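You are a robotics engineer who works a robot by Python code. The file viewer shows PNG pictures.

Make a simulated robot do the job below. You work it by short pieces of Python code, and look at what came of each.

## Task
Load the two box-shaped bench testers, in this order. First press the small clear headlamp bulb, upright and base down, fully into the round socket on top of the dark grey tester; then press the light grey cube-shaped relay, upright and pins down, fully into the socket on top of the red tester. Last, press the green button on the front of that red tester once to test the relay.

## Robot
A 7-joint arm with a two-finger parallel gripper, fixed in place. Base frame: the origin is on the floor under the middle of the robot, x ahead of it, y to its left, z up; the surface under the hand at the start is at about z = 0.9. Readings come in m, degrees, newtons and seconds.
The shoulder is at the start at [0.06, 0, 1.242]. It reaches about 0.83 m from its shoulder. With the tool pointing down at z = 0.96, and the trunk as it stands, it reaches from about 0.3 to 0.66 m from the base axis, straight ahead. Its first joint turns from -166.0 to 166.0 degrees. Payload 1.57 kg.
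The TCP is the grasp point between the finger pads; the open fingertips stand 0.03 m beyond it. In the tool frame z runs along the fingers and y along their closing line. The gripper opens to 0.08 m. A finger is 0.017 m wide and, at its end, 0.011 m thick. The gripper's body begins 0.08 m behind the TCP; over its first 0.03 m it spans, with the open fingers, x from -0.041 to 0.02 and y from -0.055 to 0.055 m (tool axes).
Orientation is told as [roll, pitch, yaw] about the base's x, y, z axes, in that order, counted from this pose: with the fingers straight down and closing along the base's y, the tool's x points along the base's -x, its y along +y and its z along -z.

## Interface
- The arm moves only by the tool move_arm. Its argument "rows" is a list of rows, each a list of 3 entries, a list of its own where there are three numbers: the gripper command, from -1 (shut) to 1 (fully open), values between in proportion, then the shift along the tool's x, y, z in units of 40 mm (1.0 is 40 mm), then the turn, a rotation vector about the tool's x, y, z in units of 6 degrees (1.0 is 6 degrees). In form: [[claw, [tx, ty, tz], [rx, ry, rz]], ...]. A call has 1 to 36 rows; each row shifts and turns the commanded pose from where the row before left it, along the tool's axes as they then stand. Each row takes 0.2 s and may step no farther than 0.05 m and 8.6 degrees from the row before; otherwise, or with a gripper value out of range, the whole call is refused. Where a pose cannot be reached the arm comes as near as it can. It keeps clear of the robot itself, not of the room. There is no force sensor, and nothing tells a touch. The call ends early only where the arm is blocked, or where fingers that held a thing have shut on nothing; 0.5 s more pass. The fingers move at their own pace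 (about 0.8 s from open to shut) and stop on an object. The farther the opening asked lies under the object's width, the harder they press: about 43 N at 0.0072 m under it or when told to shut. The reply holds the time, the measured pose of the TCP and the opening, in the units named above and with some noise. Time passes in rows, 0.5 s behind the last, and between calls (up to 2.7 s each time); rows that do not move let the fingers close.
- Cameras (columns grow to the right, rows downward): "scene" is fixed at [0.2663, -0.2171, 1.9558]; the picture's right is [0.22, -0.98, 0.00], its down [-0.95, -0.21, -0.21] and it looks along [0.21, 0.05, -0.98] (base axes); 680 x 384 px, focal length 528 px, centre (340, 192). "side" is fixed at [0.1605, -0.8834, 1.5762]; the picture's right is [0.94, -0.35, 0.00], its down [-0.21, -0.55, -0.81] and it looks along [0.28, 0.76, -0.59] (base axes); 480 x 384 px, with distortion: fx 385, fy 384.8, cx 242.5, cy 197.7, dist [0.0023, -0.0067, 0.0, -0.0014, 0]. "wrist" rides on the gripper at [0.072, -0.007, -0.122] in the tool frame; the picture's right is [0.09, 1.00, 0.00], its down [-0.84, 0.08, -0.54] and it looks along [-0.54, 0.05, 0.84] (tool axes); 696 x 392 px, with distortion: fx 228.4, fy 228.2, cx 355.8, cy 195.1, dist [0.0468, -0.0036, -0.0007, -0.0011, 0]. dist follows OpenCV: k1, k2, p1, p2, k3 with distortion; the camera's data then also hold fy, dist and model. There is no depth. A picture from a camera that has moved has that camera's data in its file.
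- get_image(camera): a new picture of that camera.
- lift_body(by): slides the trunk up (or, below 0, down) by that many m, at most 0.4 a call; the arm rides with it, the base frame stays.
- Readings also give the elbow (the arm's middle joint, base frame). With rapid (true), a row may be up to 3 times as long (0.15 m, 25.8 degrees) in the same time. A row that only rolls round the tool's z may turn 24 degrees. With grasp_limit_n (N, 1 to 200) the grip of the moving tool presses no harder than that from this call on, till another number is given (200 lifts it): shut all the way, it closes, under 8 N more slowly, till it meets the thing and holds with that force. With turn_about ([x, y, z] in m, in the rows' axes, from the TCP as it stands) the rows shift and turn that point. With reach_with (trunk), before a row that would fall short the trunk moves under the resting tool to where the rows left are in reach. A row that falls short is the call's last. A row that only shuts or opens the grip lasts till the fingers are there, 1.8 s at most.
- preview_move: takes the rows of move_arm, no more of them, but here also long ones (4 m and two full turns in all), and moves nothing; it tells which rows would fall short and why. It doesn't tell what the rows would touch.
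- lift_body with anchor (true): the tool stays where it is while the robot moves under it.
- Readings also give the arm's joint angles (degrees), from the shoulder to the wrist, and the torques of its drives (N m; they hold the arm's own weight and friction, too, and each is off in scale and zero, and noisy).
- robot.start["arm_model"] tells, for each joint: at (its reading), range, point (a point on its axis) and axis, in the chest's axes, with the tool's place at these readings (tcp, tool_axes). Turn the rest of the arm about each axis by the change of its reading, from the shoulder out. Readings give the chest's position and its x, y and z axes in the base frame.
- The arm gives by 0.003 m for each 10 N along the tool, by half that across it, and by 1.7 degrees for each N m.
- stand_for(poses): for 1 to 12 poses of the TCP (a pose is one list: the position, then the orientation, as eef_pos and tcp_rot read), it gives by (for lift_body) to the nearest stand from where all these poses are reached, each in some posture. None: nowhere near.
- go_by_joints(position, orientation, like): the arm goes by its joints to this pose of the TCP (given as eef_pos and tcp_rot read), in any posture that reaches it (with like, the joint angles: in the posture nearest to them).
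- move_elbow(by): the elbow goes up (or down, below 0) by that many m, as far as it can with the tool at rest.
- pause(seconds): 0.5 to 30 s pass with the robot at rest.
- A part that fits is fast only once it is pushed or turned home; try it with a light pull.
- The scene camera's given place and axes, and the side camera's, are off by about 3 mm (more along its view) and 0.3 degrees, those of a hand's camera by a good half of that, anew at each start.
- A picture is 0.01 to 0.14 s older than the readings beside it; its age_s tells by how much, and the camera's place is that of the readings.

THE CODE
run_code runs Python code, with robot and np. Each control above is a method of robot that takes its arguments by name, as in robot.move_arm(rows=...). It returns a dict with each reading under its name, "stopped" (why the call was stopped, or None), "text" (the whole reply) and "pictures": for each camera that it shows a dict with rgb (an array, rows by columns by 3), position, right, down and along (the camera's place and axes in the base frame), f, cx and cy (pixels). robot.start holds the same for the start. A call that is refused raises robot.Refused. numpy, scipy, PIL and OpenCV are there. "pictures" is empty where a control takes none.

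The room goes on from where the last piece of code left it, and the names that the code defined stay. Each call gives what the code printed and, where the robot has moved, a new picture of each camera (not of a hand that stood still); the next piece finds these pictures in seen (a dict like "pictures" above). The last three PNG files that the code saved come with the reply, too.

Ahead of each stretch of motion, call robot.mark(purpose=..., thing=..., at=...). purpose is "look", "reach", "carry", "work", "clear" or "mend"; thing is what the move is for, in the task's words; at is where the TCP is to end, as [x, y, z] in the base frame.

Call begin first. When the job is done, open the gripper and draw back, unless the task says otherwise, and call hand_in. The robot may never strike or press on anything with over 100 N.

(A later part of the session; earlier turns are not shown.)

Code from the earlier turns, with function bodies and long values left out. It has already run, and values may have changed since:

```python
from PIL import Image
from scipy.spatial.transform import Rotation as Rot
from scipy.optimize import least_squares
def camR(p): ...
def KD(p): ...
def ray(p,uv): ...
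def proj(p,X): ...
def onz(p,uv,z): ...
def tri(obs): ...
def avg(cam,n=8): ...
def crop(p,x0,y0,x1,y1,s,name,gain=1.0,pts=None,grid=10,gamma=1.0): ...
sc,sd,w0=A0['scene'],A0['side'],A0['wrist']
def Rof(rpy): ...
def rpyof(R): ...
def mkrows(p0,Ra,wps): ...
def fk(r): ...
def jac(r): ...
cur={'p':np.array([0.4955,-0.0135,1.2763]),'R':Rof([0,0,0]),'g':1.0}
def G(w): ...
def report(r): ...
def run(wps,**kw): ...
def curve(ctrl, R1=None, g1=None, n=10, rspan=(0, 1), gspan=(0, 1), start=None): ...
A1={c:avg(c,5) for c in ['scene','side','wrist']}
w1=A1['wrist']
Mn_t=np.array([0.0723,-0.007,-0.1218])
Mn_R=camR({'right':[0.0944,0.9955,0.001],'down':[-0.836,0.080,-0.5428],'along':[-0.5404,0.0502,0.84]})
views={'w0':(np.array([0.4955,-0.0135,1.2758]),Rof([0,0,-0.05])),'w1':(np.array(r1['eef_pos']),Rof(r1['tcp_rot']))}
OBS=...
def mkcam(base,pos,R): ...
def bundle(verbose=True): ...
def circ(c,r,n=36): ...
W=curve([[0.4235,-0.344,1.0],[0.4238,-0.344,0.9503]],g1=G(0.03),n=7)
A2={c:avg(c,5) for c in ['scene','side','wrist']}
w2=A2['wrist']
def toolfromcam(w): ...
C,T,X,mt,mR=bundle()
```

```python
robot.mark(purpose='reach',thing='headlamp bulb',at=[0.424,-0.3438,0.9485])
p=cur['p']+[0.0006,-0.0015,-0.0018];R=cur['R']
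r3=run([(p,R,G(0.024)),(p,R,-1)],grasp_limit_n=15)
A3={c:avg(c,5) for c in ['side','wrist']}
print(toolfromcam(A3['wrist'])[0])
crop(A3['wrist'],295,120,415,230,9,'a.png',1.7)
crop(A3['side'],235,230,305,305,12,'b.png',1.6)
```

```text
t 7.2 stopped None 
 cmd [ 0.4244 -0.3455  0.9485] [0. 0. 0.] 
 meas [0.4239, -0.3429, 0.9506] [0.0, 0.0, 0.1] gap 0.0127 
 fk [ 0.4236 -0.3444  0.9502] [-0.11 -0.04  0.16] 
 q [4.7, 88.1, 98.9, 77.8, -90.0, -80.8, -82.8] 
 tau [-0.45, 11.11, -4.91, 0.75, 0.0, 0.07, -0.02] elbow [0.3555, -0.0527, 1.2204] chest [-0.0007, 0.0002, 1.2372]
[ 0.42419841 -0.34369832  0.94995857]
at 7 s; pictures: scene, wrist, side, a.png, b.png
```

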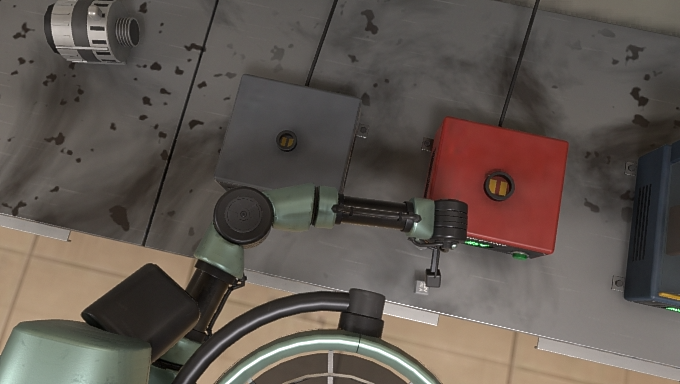

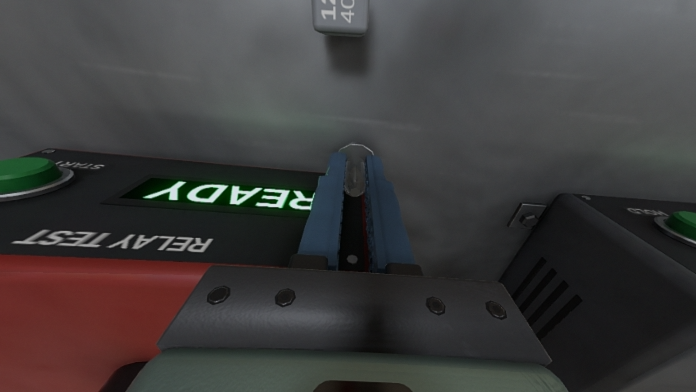

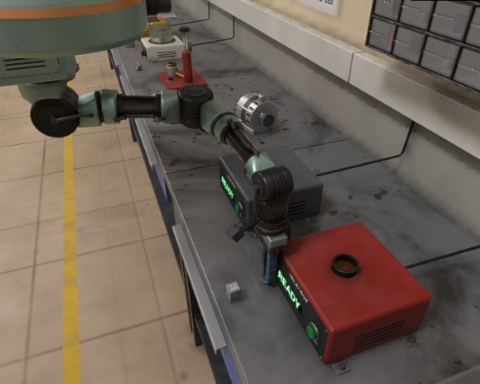

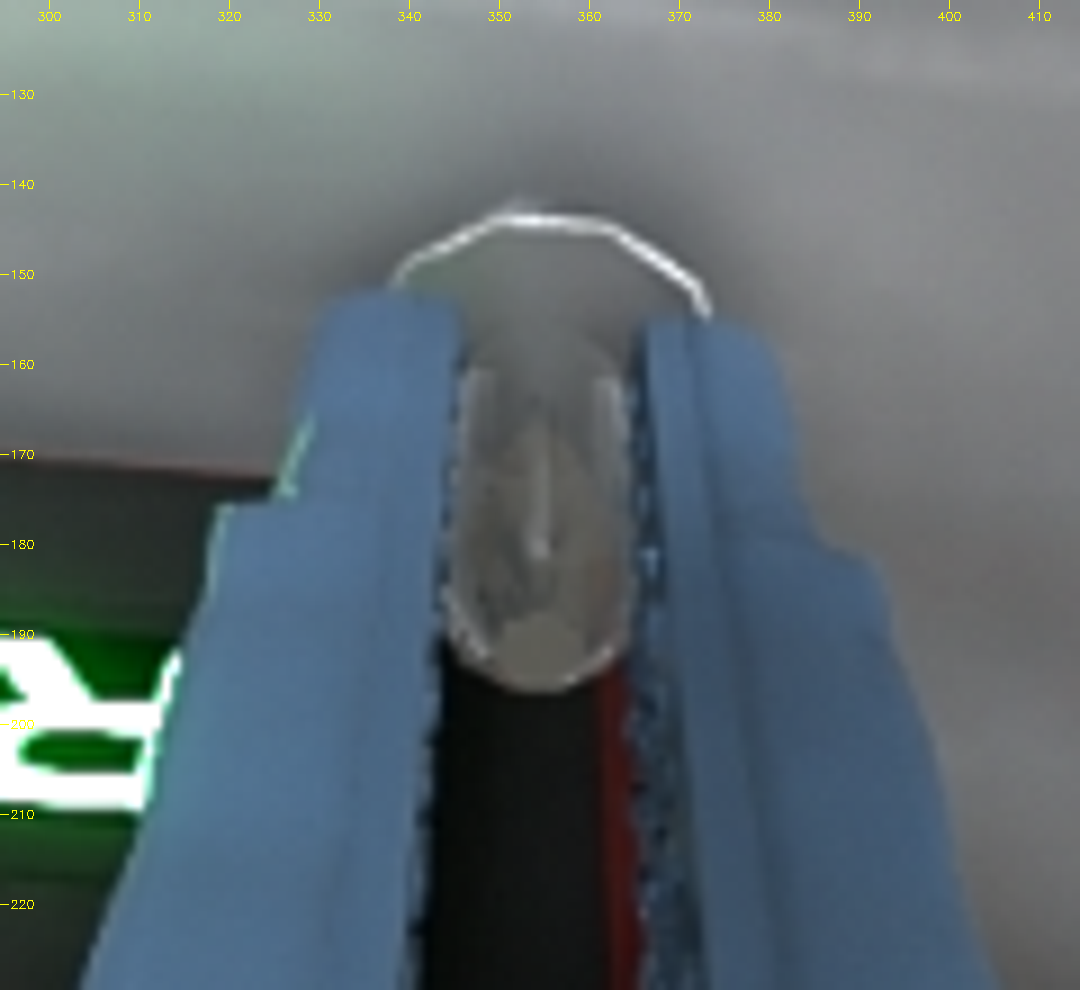

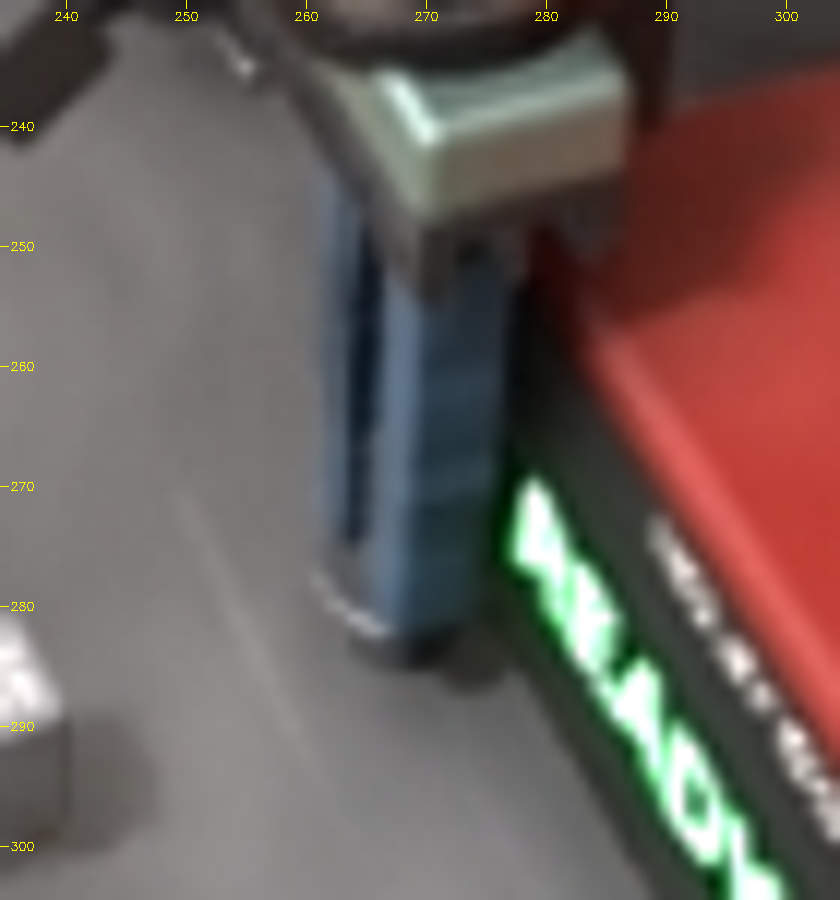

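```python
W=curve([[0.40,-0.345,1.07],[0.39,-0.33,1.19],[0.54,-0.05,1.17],[0.5398,-0.0505,1.083]],n=18)
for q,_,_ in W: print(q.round(3),end=' ')
ok=all((q[0]<0.4246 or q[2]-0.05>1.03) for q,_,_ in W); print(ok)
if ok:
    robot.mark(purpose='carry',thing='headlamp bulb',at=[0.54,-0.05,1.06])
    r4=run(W)
    A4={c:avg(c,5) for c in ['scene','side','wrist']}
    print(toolfromcam(A4['wrist'])[0])
    crop(A4['wrist'],295,100,415,210,9,'a.png',2.0)
    crop(A4['side'],235,115,295,185,14,'b.png',2.0)
```

```text
[ 0.424 -0.345  0.952] [ 0.422 -0.345  0.963] [ 0.419 -0.345  0.98 ] [ 0.415 -0.343  1.004] [ 0.413 -0.337  1.032] [ 0.413 -0.326  1.064] [ 0.418 -0.305  1.095] [ 0.43  -0.275  1.12 ] [ 0.445 -0.24   1.136] [ 0.462 -0.203  1.144] [ 0.48  -0.167  1.146] [ 0.496 -0.134  1.143] [ 0.512 -0.104  1.136] [ 0.524 -0.08   1.125] [ 0.533 -0.063  1.111] [ 0.538 -0.053  1.097] [ 0.54  -0.051  1.087] [ 0.54  -0.05   1.083] True
t 11.1 stopped None 
 cmd [ 0.5398 -0.0505  1.083 ] [0. 0. 0.] 
 meas [0.5409, -0.0487, 1.0834] [0.0, 0.0, 0.1] gap 0.0127 
 fk [ 0.5402 -0.0489  1.0828] [ 0.02 -0.09  0.23] 
 q [-36.3, 97.2, 85.6, 83.5, -96.6, -95.1, -48.0] 
 tau [-0.29, 11.23, -6.04, 0.83, -0.04, 0.02, -0.06] elbow [0.3184, 0.1501, 1.2779] chest [-0.0005, 0.0001, 1.2375]
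[ 0.53987995 -0.04912846  1.08179808]
at 11 s; pictures: scene, wrist, side, a.png, b.png
```

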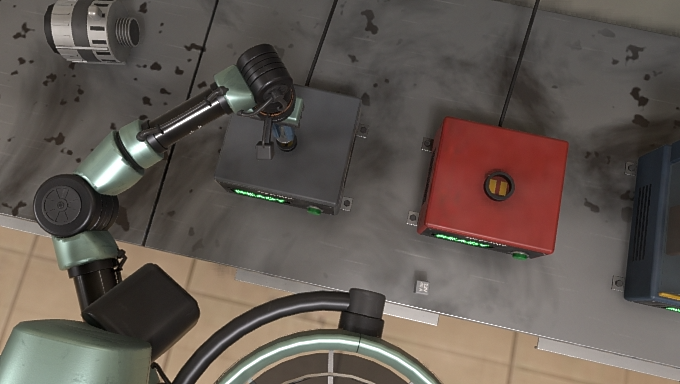

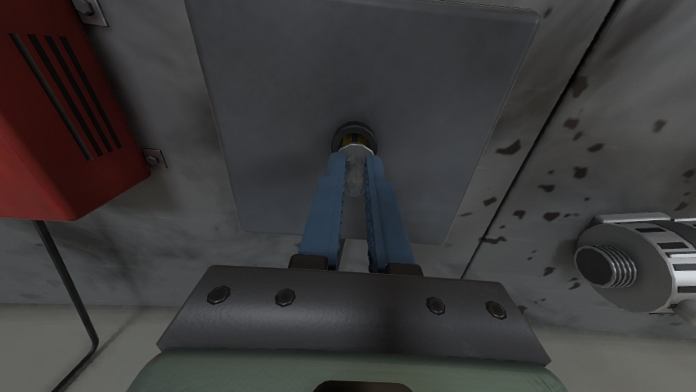

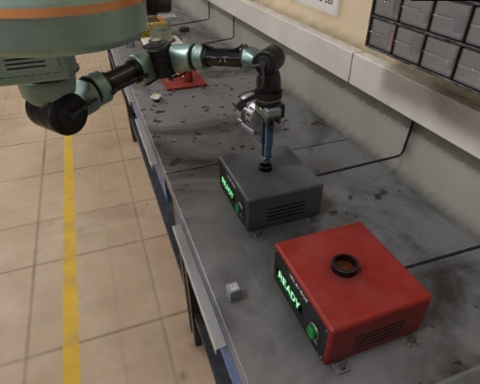

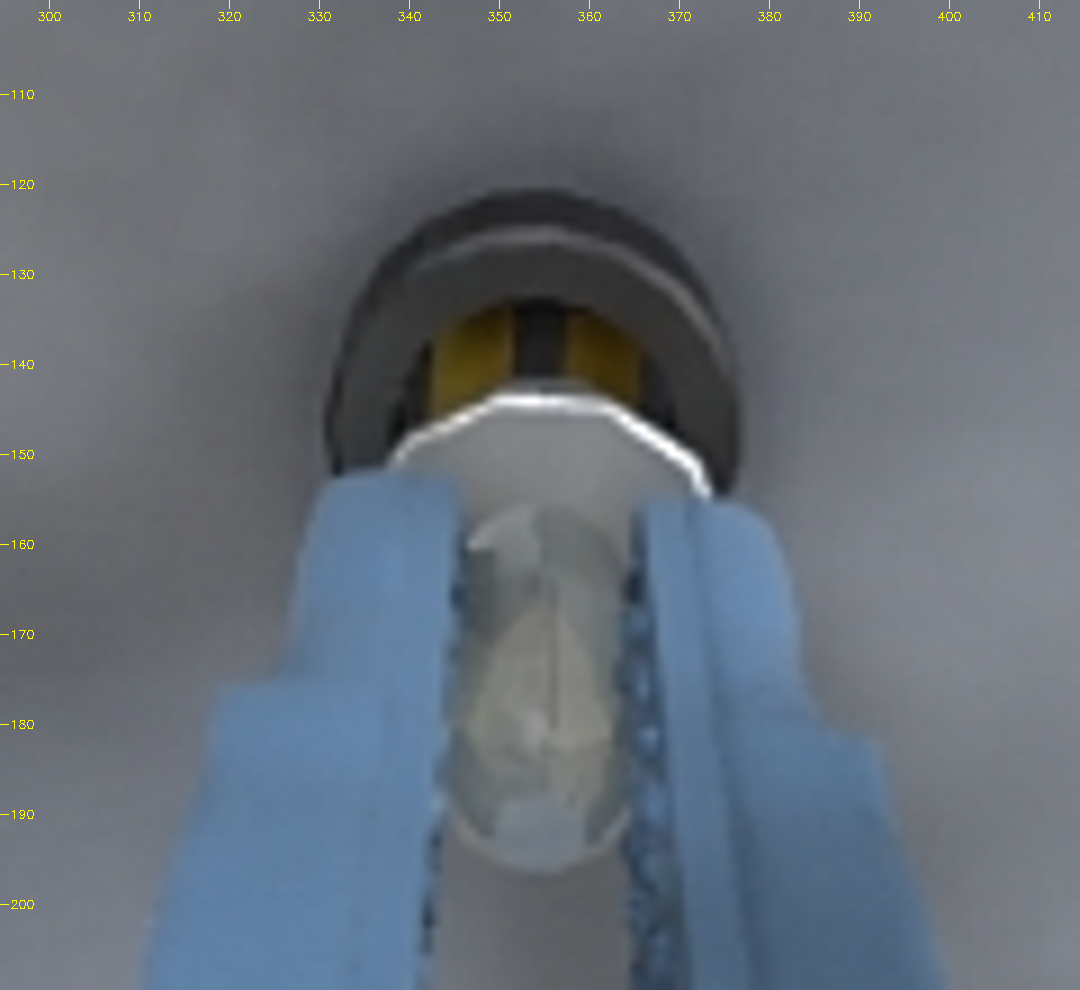

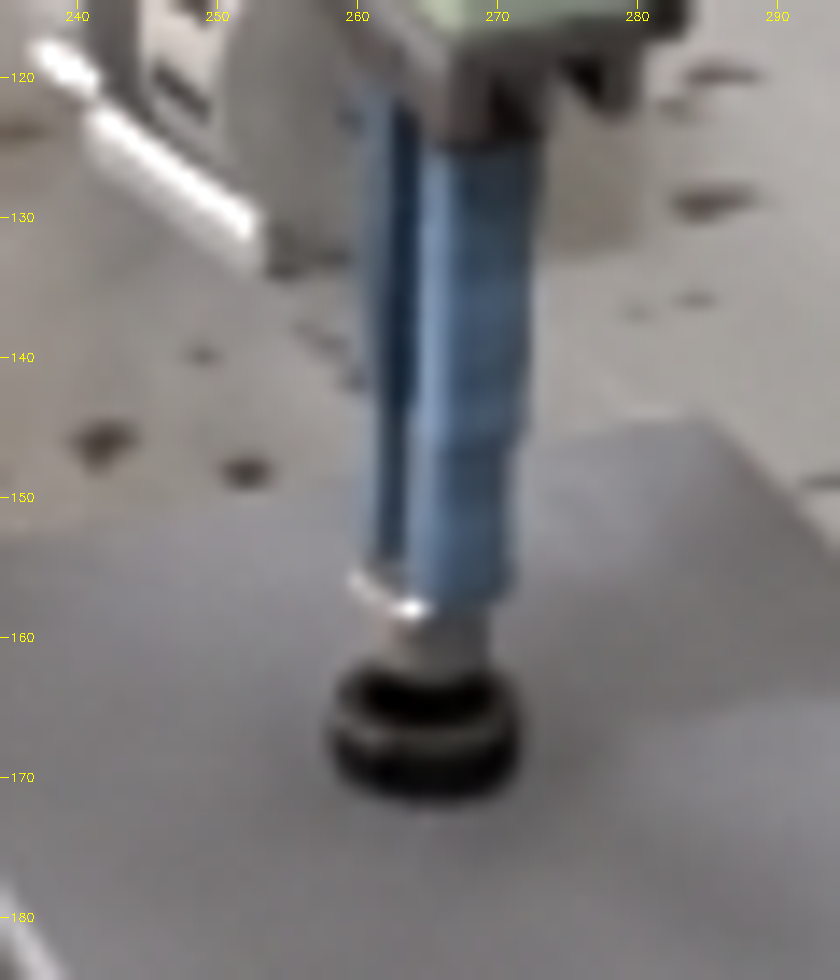

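```python
def pose_est(r,w):
    a=toolfromcam(w);b=fk(r)
    p=(np.array(r['eef_pos'])+a[0]+b[0])/3
    R=Rot.from_matrix([a[1],Rof(r['tcp_rot'])]).mean().as_matrix(); return p,R
def wcam(p,R): return mkcam(w0,p+R@mt,R@mR)
def fitc(cam,uvs,z,r=None):
    Pz=np.array([onz(cam,uv,z)[:2] for uv in uvs])
    if r is None: s=least_squares(lambda x:np.linalg.norm(Pz-x[:2],axis=1)-x[2],np.r_[Pz.mean(0),0.015])
    else: s=least_squares(lambda x:np.linalg.norm(Pz-x[:2],axis=1)-r,Pz.mean(0)+[0.005,0])
    return s.x.round(4),np.abs(s.fun).max().round(4)
p4,R4=pose_est(r4,A4['wrist']);c4=wcam(p4,R4);print(p4,rpyof(R4))
print(fitc(c4,[(354.3,132.6),(346,135),(340,141.5),(338.3,147),(362,134.5),(368,141),(369.6,146)],1.022))
print(fitc(c4,[(354.2,124.6),(345,126.3),(339.5,129.7),(332,139.5),(330.5,147),(363,126.3),(370,131),(375.5,139),(377,147),(376.3,152)],1.022))
p3,R3=pose_est(r3,A3['wrist']); fl=R3.T@(X['flange']-p3);print('flange in tool',fl, 'from picture',R4.T@(onz(c4,(355.3,163.2),p4[2]-0.0334)-p4))
print('flange now',p4+R4@fl)
g=np.array([0.5398,-0.0501,1.022])
crop(A4['wrist'],320,110,390,175,15,'a.png',2.2,pts=proj(c4,np.r_[circ(g,0.0188),circ(g,0.0128),circ(g-[0,0,0.013],0.0188),circ(p4+R4@fl,0.0154)]))
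crop(A4['side'],250,145,280,178,28,'b.png',2.0,pts=proj(C['sd'],np.r_[circ(g,0.0188),circ(p4+R4@(fl+[0,0,0.0165]),0.011)]))
crop(A4['scene'],265,112,305,158,20,'c.png',2.0,pts=proj(C['sc'],np.r_[circ(g,0.0188),circ(p4+R4@fl,0.0154)]))
```

```text
[ 0.54033873 -0.04891461  1.08266761] [0.06002249 0.00663609 0.01685191]
(array([ 0.54  , -0.0493,  0.013 ]), np.float64(0.0002))
(array([ 0.54  , -0.0495,  0.0193]), np.float64(0.0002))
flange in tool [-0.00017915 -0.0001173   0.03354303] from picture [-0.00062642  0.00061319  0.03340059]
flange now [ 0.54051402 -0.04899673  1.04912446]
at 11 s; pictures: a.png, b.png, c.png
```

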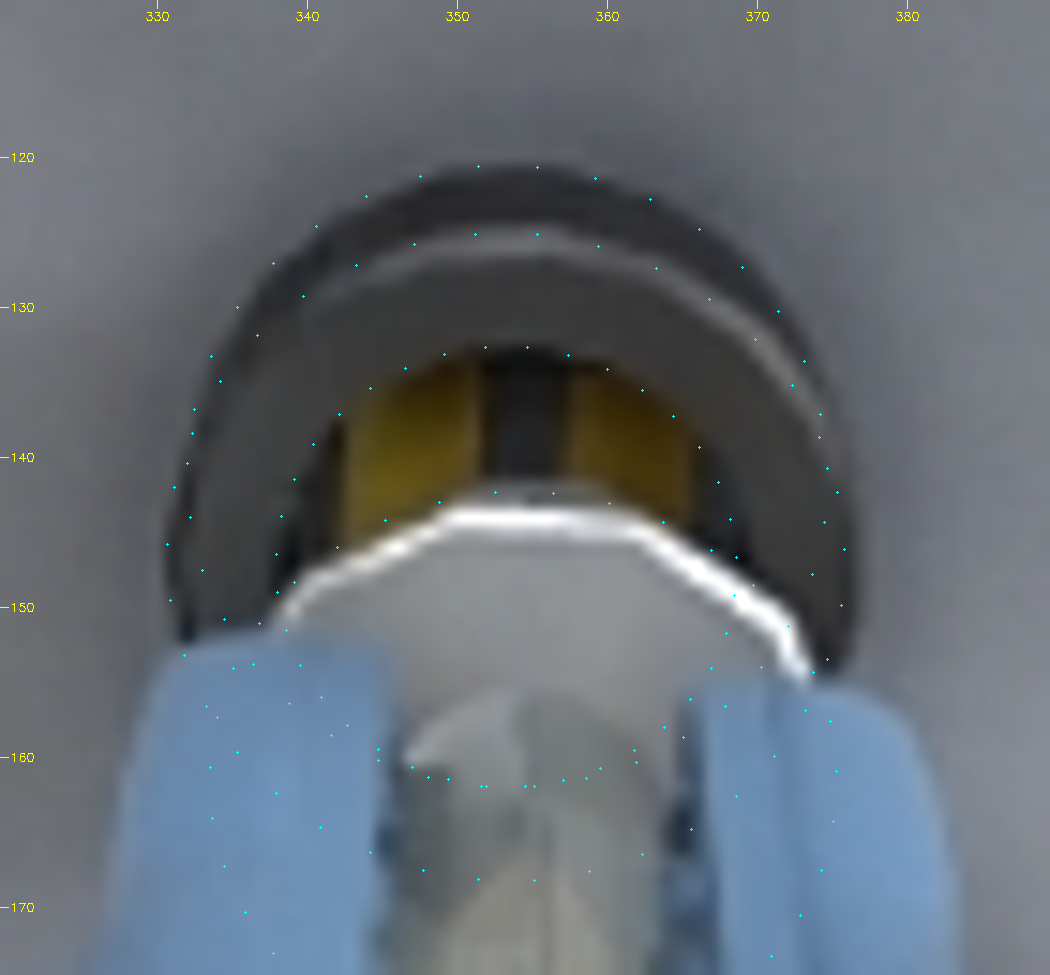

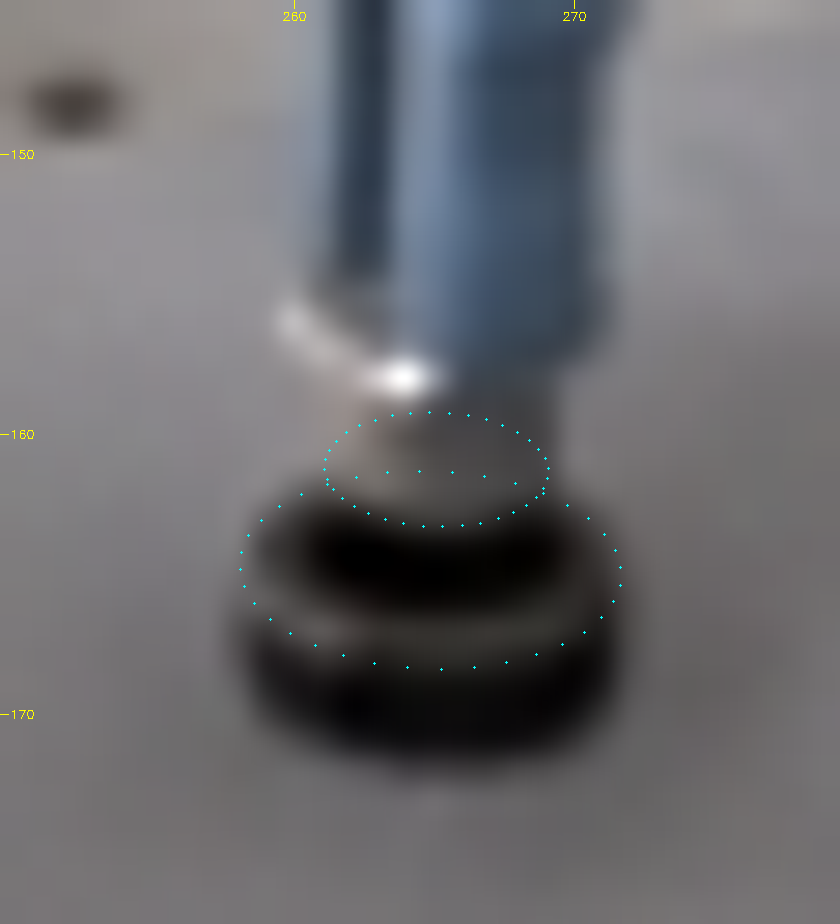

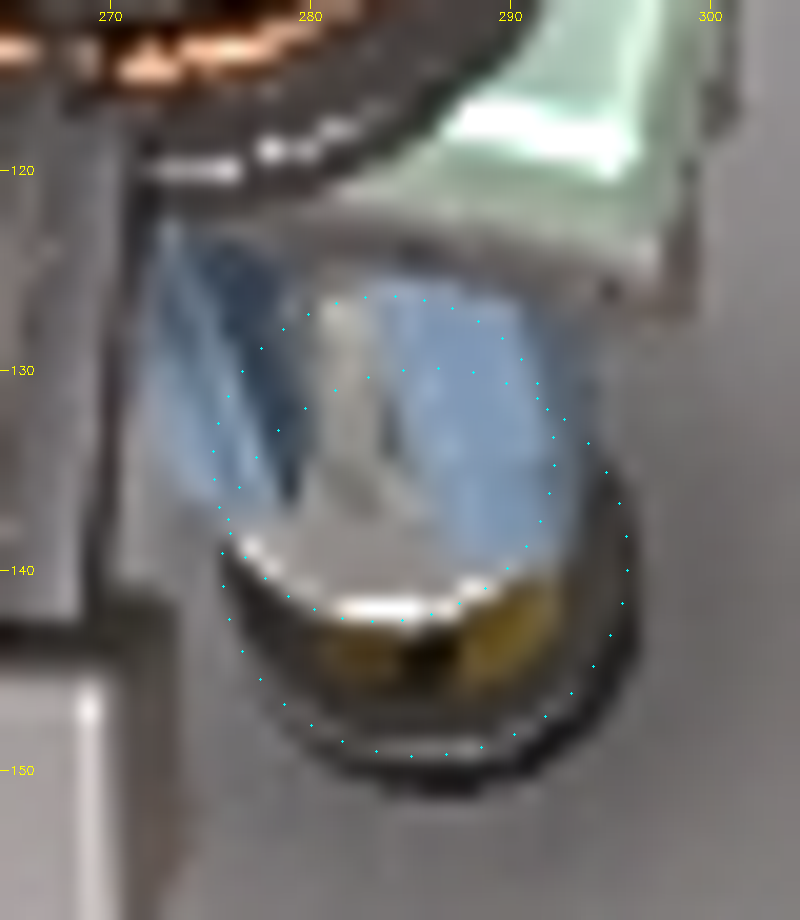

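```python
robot.mark(purpose='work',thing='headlamp bulb',at=[0.54,-0.05,1.057])
def look(r,wb=(295,110,415,220),sb=(245,135,285,180)):
    A={c:avg(c,4) for c in ['scene','side','wrist']}
    p,R=pose_est(r,A['wrist']); print(' est',p.round(4),rpyof(R).round(2),'est-cmd mm',((p-cur['p'])*1000).round(1))
    crop(A['wrist'],*wb,int(1000/(wb[3]-wb[1])),'a.png',2.0); crop(A['side'],*sb,int(900/(sb[3]-sb[1])),'b.png',2.0)
    return A
R=cur['R'];xy=[0.5392,-0.0515]
r5=run([(np.r_[xy,z],R,-1) for z in (1.080,1.076,1.072,1.068,1.064,1.061,1.058)])
A5=look(r5)
```

```text
t 12.8 stopped None 
 cmd [ 0.5392 -0.0515  1.058 ] [0. 0. 0.] 
 meas [0.5377, -0.0532, 1.0603] [0.0, -0.1, 0.2] gap 0.0127 
 fk [ 0.5392 -0.0523  1.0604] [ 0.05 -0.13  0.25] 
 q [-36.3, 94.8, 87.0, 84.7, -94.4, -93.4, -48.9] 
 tau [-0.23, 9.81, -4.66, 0.81, -0.12, 0.05, -0.03] elbow [0.3181, 0.1502, 1.2649] chest [-0.0004, -0.0003, 1.2382]
 est [ 0.5387 -0.0527  1.0603] [ 0.04 -0.09  0.16] est-cmd mm [-0.5 -1.2  2.3]
at 13 s; pictures: scene, wrist, side, a.png, b.png
```

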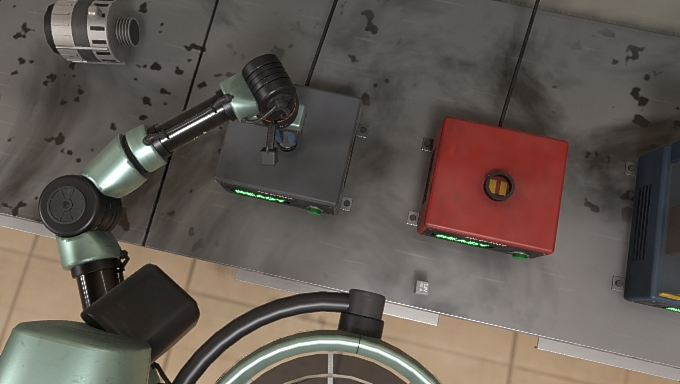

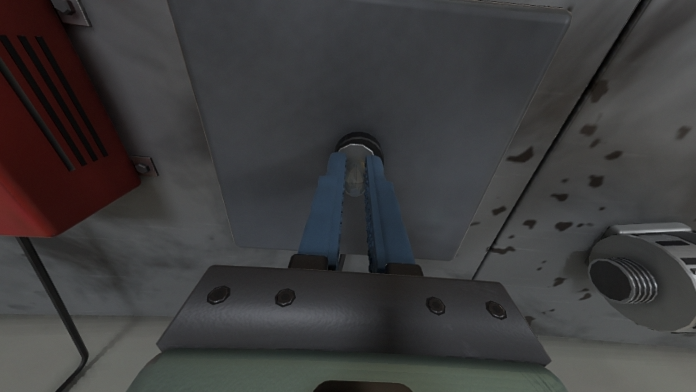

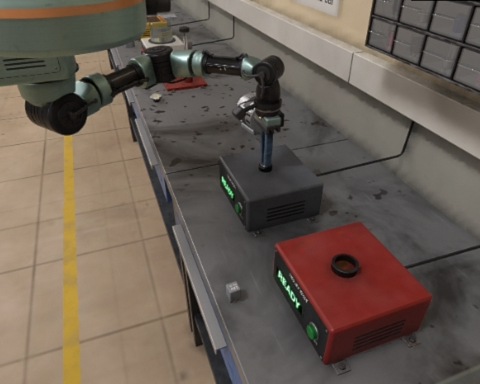

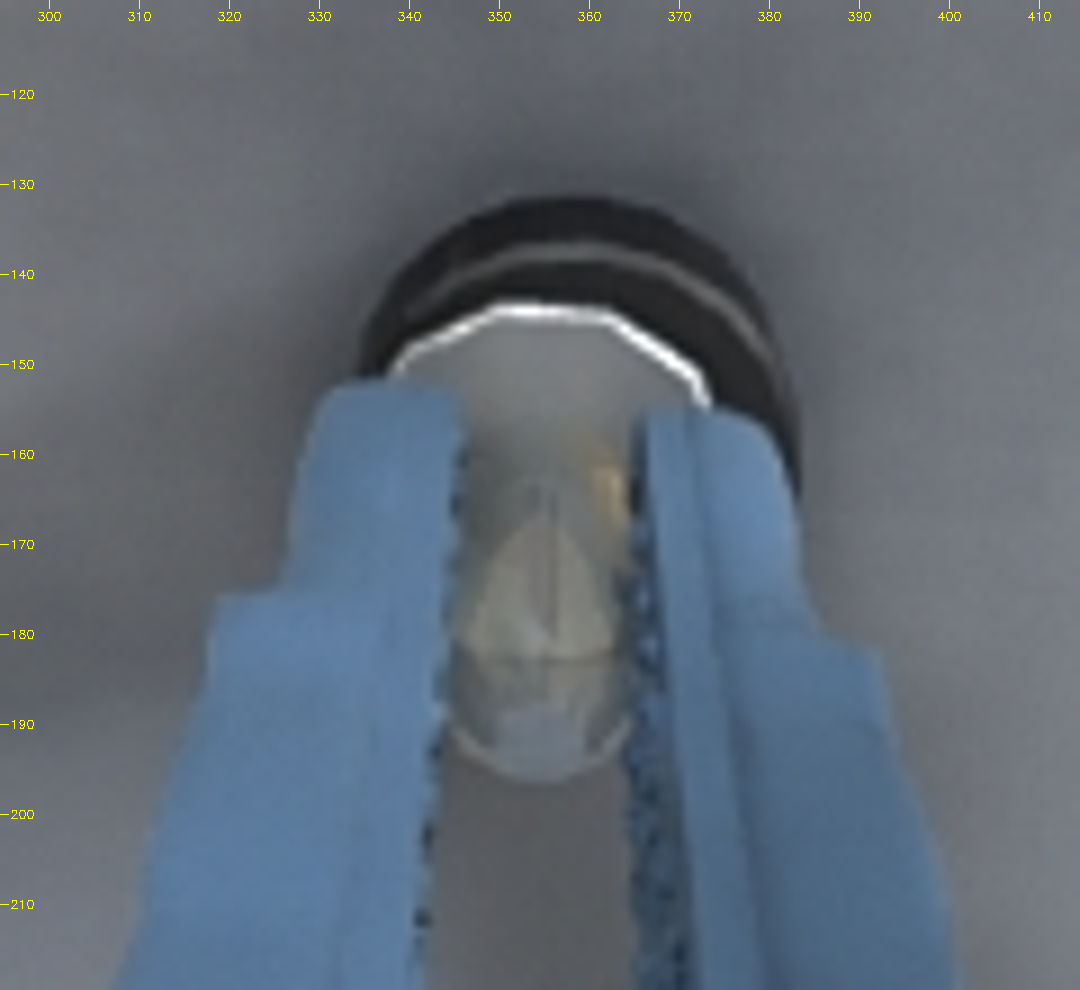

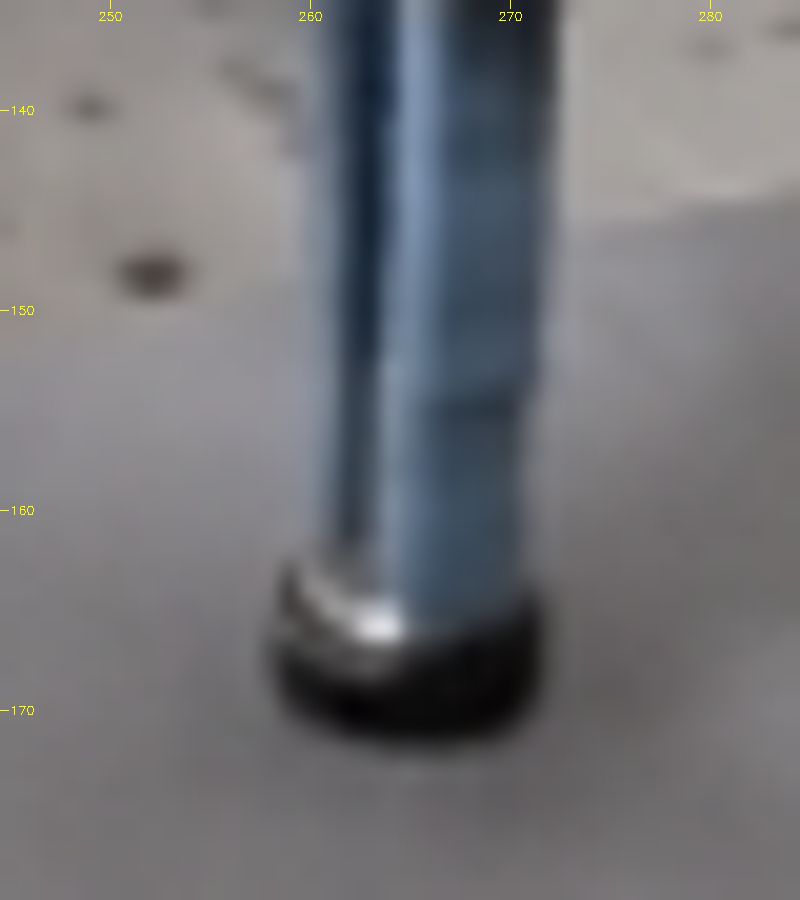

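```python
def force(r,rb):
    J=jac(r)[:3];dt=np.array(r['joint torques'])-np.array(rb['joint torques'])
    return (-np.linalg.lstsq(J.T,dt,rcond=None)[0]).round(1)
print(force(r5,r4))
r6=run([([0.540,-0.0497,1.057],R,-1),([0.540,-0.0490,1.055],R,-1),([0.540,-0.0487,1.053],R,-1),([0.540,-0.0485,1.051],R,-1)])
print('F',force(r6,r4))
A6=look(r6)
```

```text
[-0.2  0.1  4.2]
t 13.8 stopped None 
 cmd [ 0.54   -0.0485  1.051 ] [0. 0. 0.] 
 meas [0.5397, -0.0511, 1.0603] [-0.4, -0.4, 0.1] gap 0.0127 
 fk [ 0.5391 -0.0496  1.0605] [-0.27 -0.33  0.05] 
 q [-36.8, 94.5, 86.8, 84.9, -94.2, -93.2, -48.4] 
 tau [-1.36, 5.54, -0.33, 0.93, 0.22, -0.44, -0.06] elbow [0.3184, 0.1554, 1.2601] chest [-0.0011, 0.0002, 1.2386]
F [ 0.7 -2.2 16.3]
 est [ 0.5398 -0.0501  1.0604] [-0.38 -0.38  0.02] est-cmd mm [-0.2 -1.6  9.4]
at 14 s; pictures: scene, wrist, side, a.png, b.png
```

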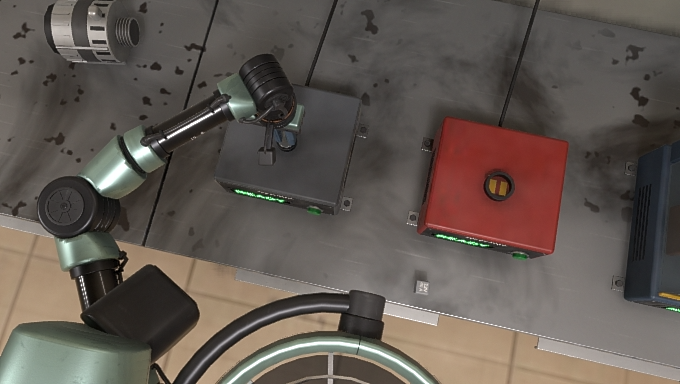

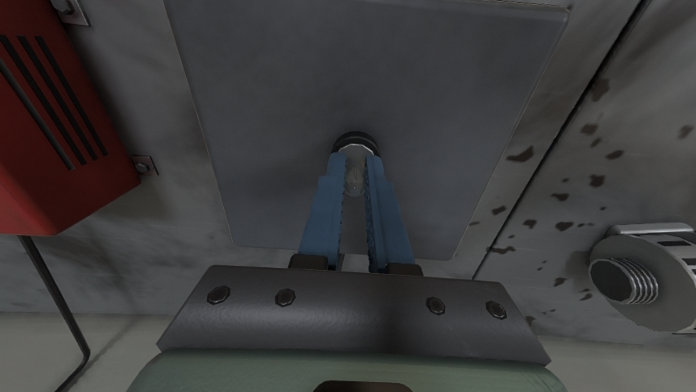

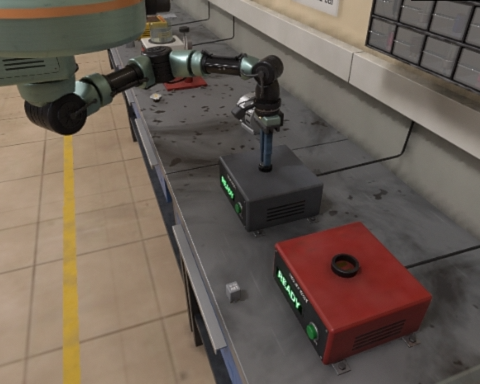

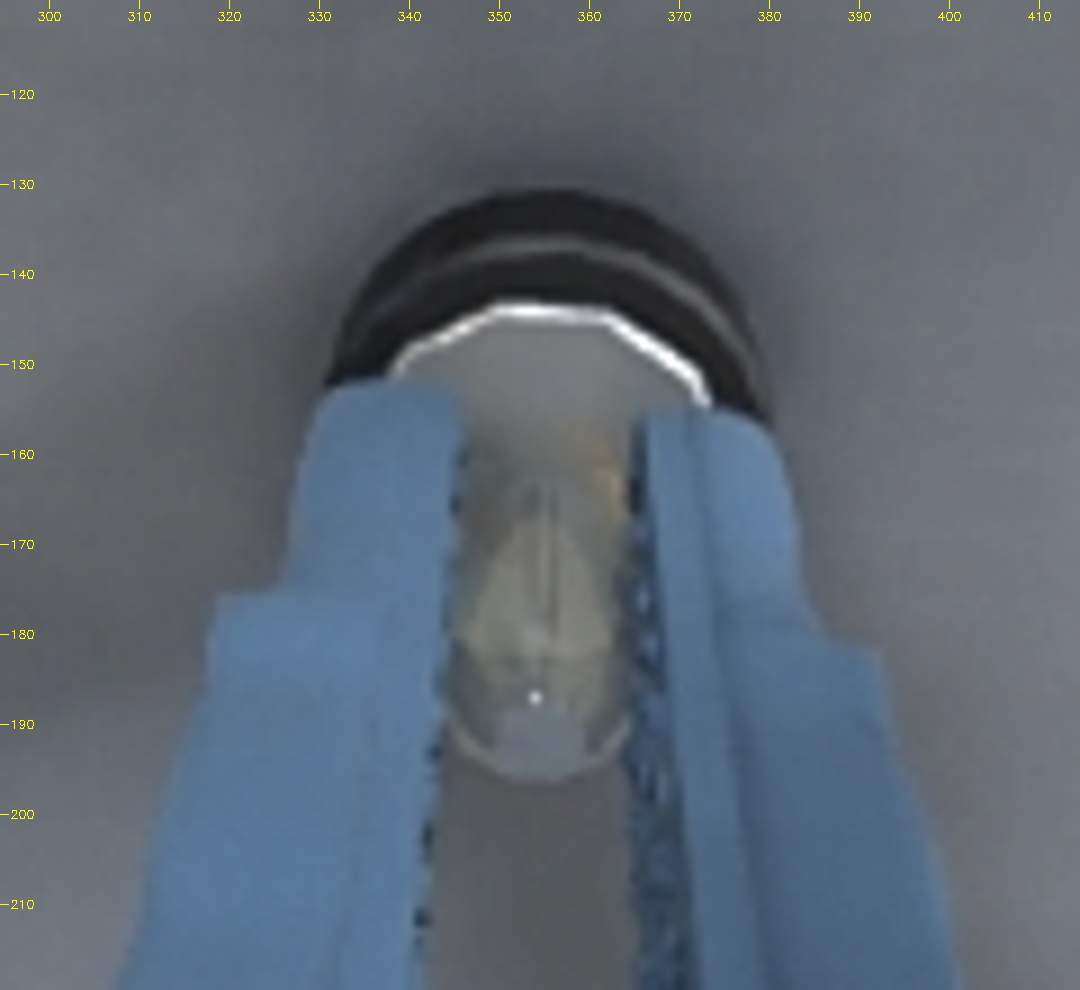

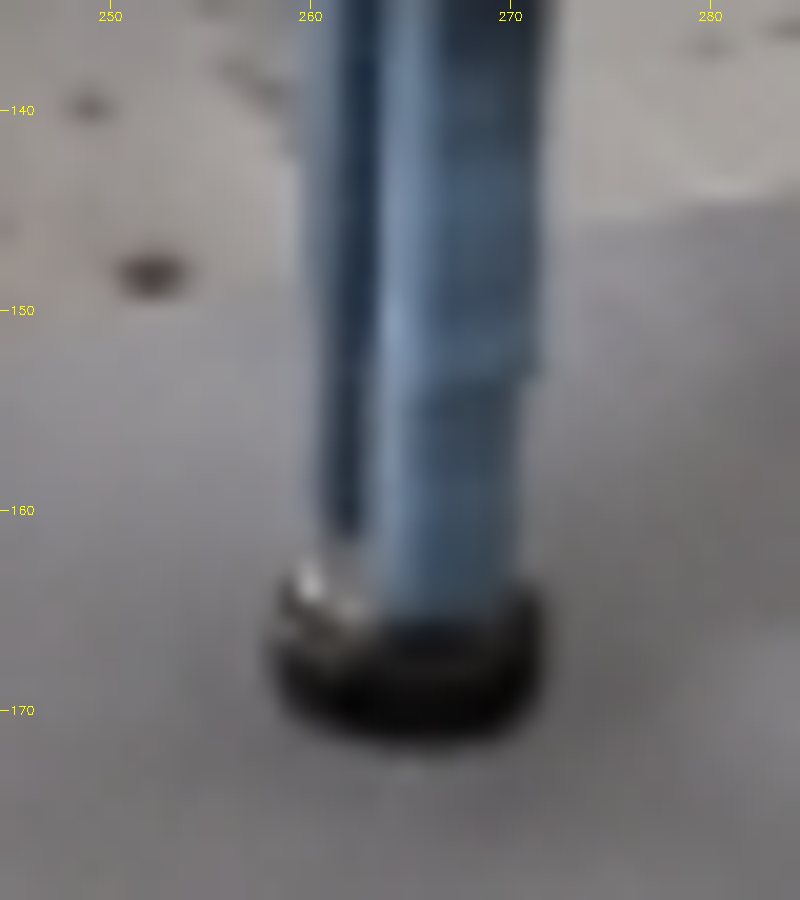

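```python
r7=run([([0.540,-0.0485,1.049],R,-1),([0.540,-0.0485,1.047],R,-1)])
print('F',force(r7,r4))
A7=look(r7)
r8=run([([0.540,-0.0490,1.052],R,-1),([0.540,-0.0497,1.058],R,-1),([0.540,-0.0502,1.062],R,-1),([0.540,-0.0505,1.0642],R,-1)])
print('F',force(r8,r4))
A8=look(r8)
```

```text
t 14.4 stopped None 
 cmd [ 0.54   -0.0485  1.047 ] [0. 0. 0.] 
 meas [0.5396, -0.051, 1.0601] [-0.4, -0.5, 0.1] gap 0.0127 
 fk [ 0.538  -0.051   1.0598] [-0.38 -0.59  0.05] 
 q [-36.7, 94.4, 86.7, 84.7, -94.0, -93.1, -48.3] 
 tau [-0.73, 2.55, 2.64, 0.09, 0.61, -0.15, 0.01] elbow [0.3182, 0.156, 1.2622] chest [-0.0037, -0.0008, 1.2374]
F [-3.  -1.3 26.3]
 est [ 0.5393 -0.0503  1.0598] [-0.37 -0.46 -0.02] est-cmd mm [-0.7 -1.8 12.8]
t 15.5 stopped None 
 cmd [ 0.54   -0.0505  1.0642] [0. 0. 0.] 
 meas [0.5401, -0.0511, 1.0649] [0.0, 0.0, 0.2] gap 0.0127 
 fk [ 0.5393 -0.051   1.0651] [-0.03 -0.05  0.17] 
 q [-36.4, 94.9, 86.1, 84.4, -94.5, -94.3, -48.5] 
 tau [-0.34, 11.74, -6.07, 0.47, -0.08, 0.02, -0.04] elbow [0.3216, 0.1532, 1.2659] chest [-0.0005, -0.0006, 1.2373]
F [-0.5 -0.3 -0.7]
 est [ 0.5394 -0.0506  1.0649] [ 0.03 -0.02  0.12] est-cmd mm [-0.6 -0.1  0.7]
at 16 s; pictures: scene, wrist, side, a.png, b.png
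```

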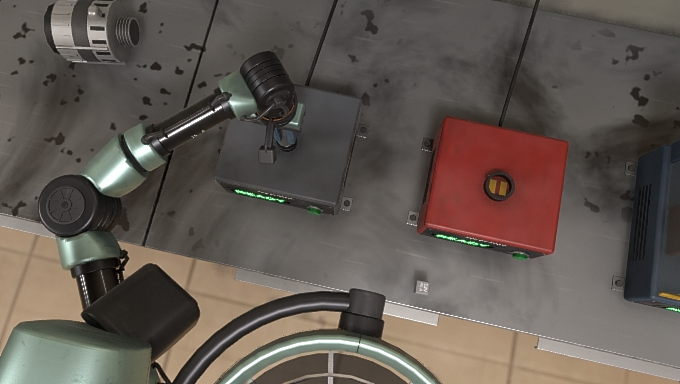

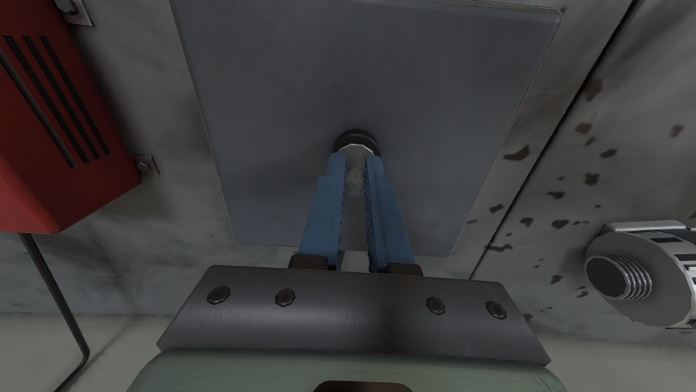

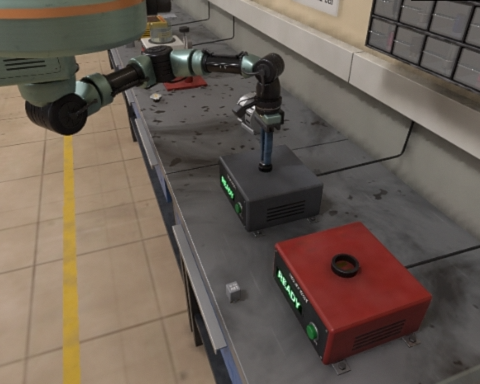

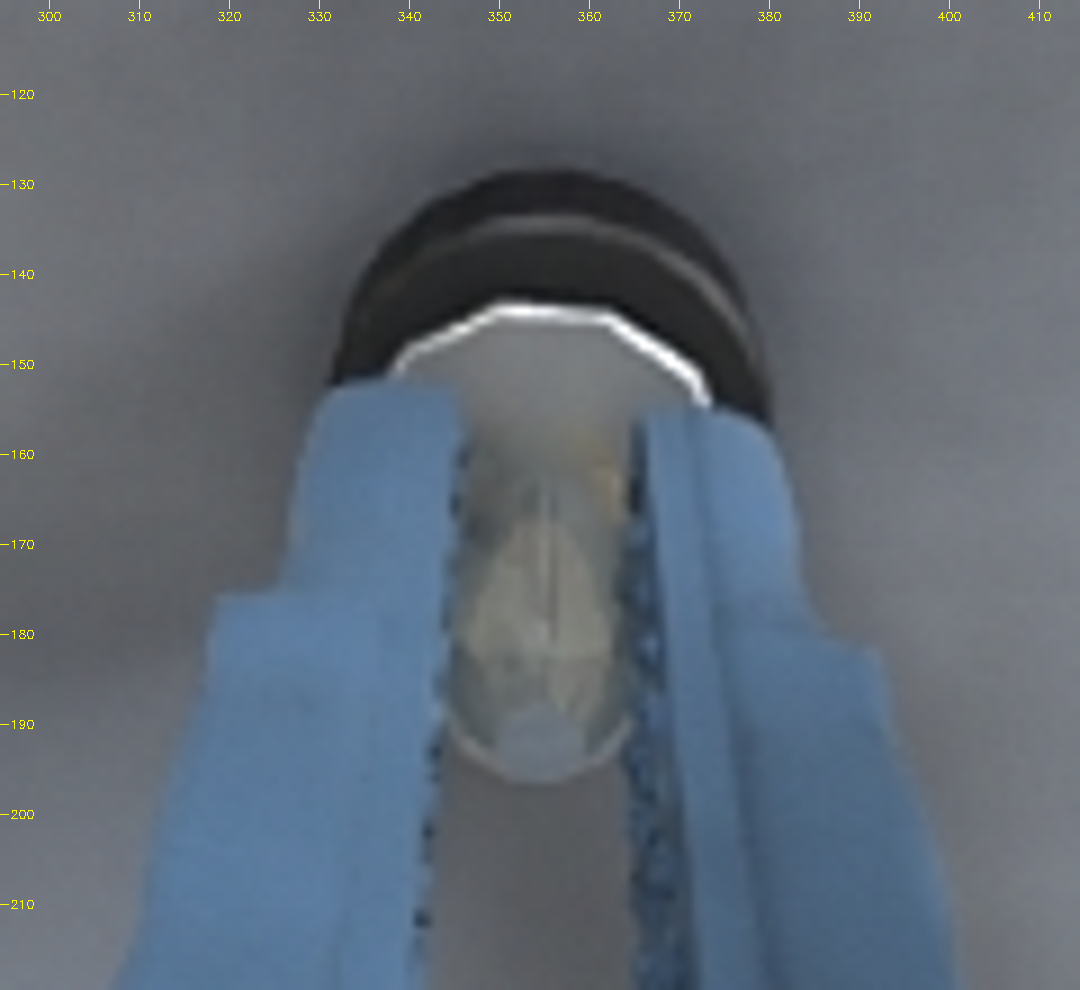

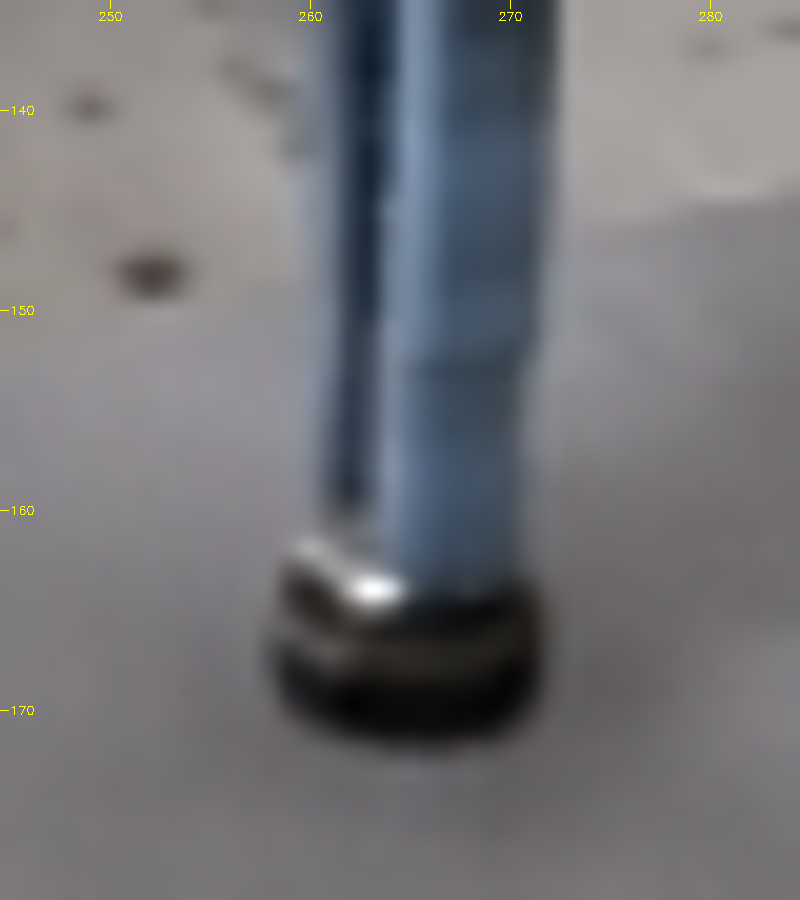

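```python
w4=A4['wrist']
def blob(p,uv,r=4):
    g=np.asarray(p['rgb'],float).mean(2);u,v=int(round(uv[0])),int(round(uv[1]))
    for _ in range(3):
        a=g[v-r:v+r+1,u-r:u+r+1];bg=np.percentile(a,85);w=np.clip(bg-a-0.3*(bg-a.min()),0,None)
        yy,xx=np.mgrid[v-r:v+r+1,u-r:u+r+1];c=np.array([(w*xx).sum(),(w*yy).sum()])/w.sum();u,v=int(round(c[0])),int(round(c[1]))
    return c
for uv in [(571,123),(577,137),(545,188),(551,215),(518,214),(579,86),(659,126)]:
    a=blob(w4,uv,11);Xs=onz(c4,a,0.90)
    b=blob(w0,proj(C['w0'],Xs)[0],6); d=blob(sd,proj(C['sd'],Xs)[0],3); e=blob(A1['scene'],proj(C['sc'],Xs)[0],6)
    print(uv,[np.round(v,4) for v in tri([(c4,a),(C['w0'],b),(C['sd'],d),(C['sc'],e)])][0:1],tri([(c4,a),(C['w0'],b),(C['sd'],d),(C['sc'],e)])[1])
g=np.array([0.5402,-0.0499,1.022]);rs=np.array([0.5398,-0.4502,1.022])
crop(w1,590,265,670,315,14,'a.png',2.4,pts=proj(C['w1'],np.r_[circ(g,0.0192),circ(g,0.013),circ(g-[0,0,0.012],0.0192)]))
crop(w0,15,65,100,130,13,'b.png',2.4,pts=proj(C['w0'],np.r_[circ(rs,0.0265),circ(rs,0.0205),circ(rs-[0,0,0.012],0.0265),circ(rs-[0,0,0.012],0.0205)]))
ims=[]
for A in (A4,A5,A6,A7,A8):
    ims.append(np.array(Image.fromarray(np.clip(A['side']['rgb'][145:215,215:280]*1.8,0,255).astype(np.uint8)).resize((325,350),Image.BICUBIC)))
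Image.fromarray(np.hstack(ims)).save('c.png')
```

```text
(571, 123) [array([0.5314, 0.2281, 0.9019])] [array([-0.6, -1.1]), array([-0.1,  0.2]), array([-0.3, -0.1]), array([ 0. , -0.8])]
(577, 137) [array([0.5318, 0.2286, 0.9019])] [array([-0.7, -1.8]), array([0.1, 0.4]), array([-0.2, -0.2]), array([ 0.1, -0.9])]
(545, 188) [array([0.6236, 0.2505, 0.9024])] [array([0.8, 0.3]), array([0.1, 0. ]), array([-0. ,  0.2]), array([0.3, 0. ])]
(551, 215) [array([0.6753, 0.2855, 0.9009])] [array([0.3, 0.3]), array([0.1, 0.1]), array([-0.1,  0.2]), array([ 0.2, -0. ])]
(518, 214) [array([0.6612, 0.2189, 0.929 ])] [array([6.5, 3.5]), array([-0.2, -0.1]), array([0.7, 1.4]), array([1.1, 1.8])]
(579, 86) [array([0.4868, 0.2049, 0.892 ])] [array([-2.6,  0.6]), array([ 0.3, -0. ]), array([ 0.1, -0.4]), array([-0.4,  0.5])]
(659, 126) [array([0.525 , 0.3348, 0.8999])] [array([ 0.4, -0.2]), array([ 0.3, -0. ]), array([0. , 0.1]), array([ 0.2, -0.1])]
at 16 s; pictures: a.png, b.png, c.png
```

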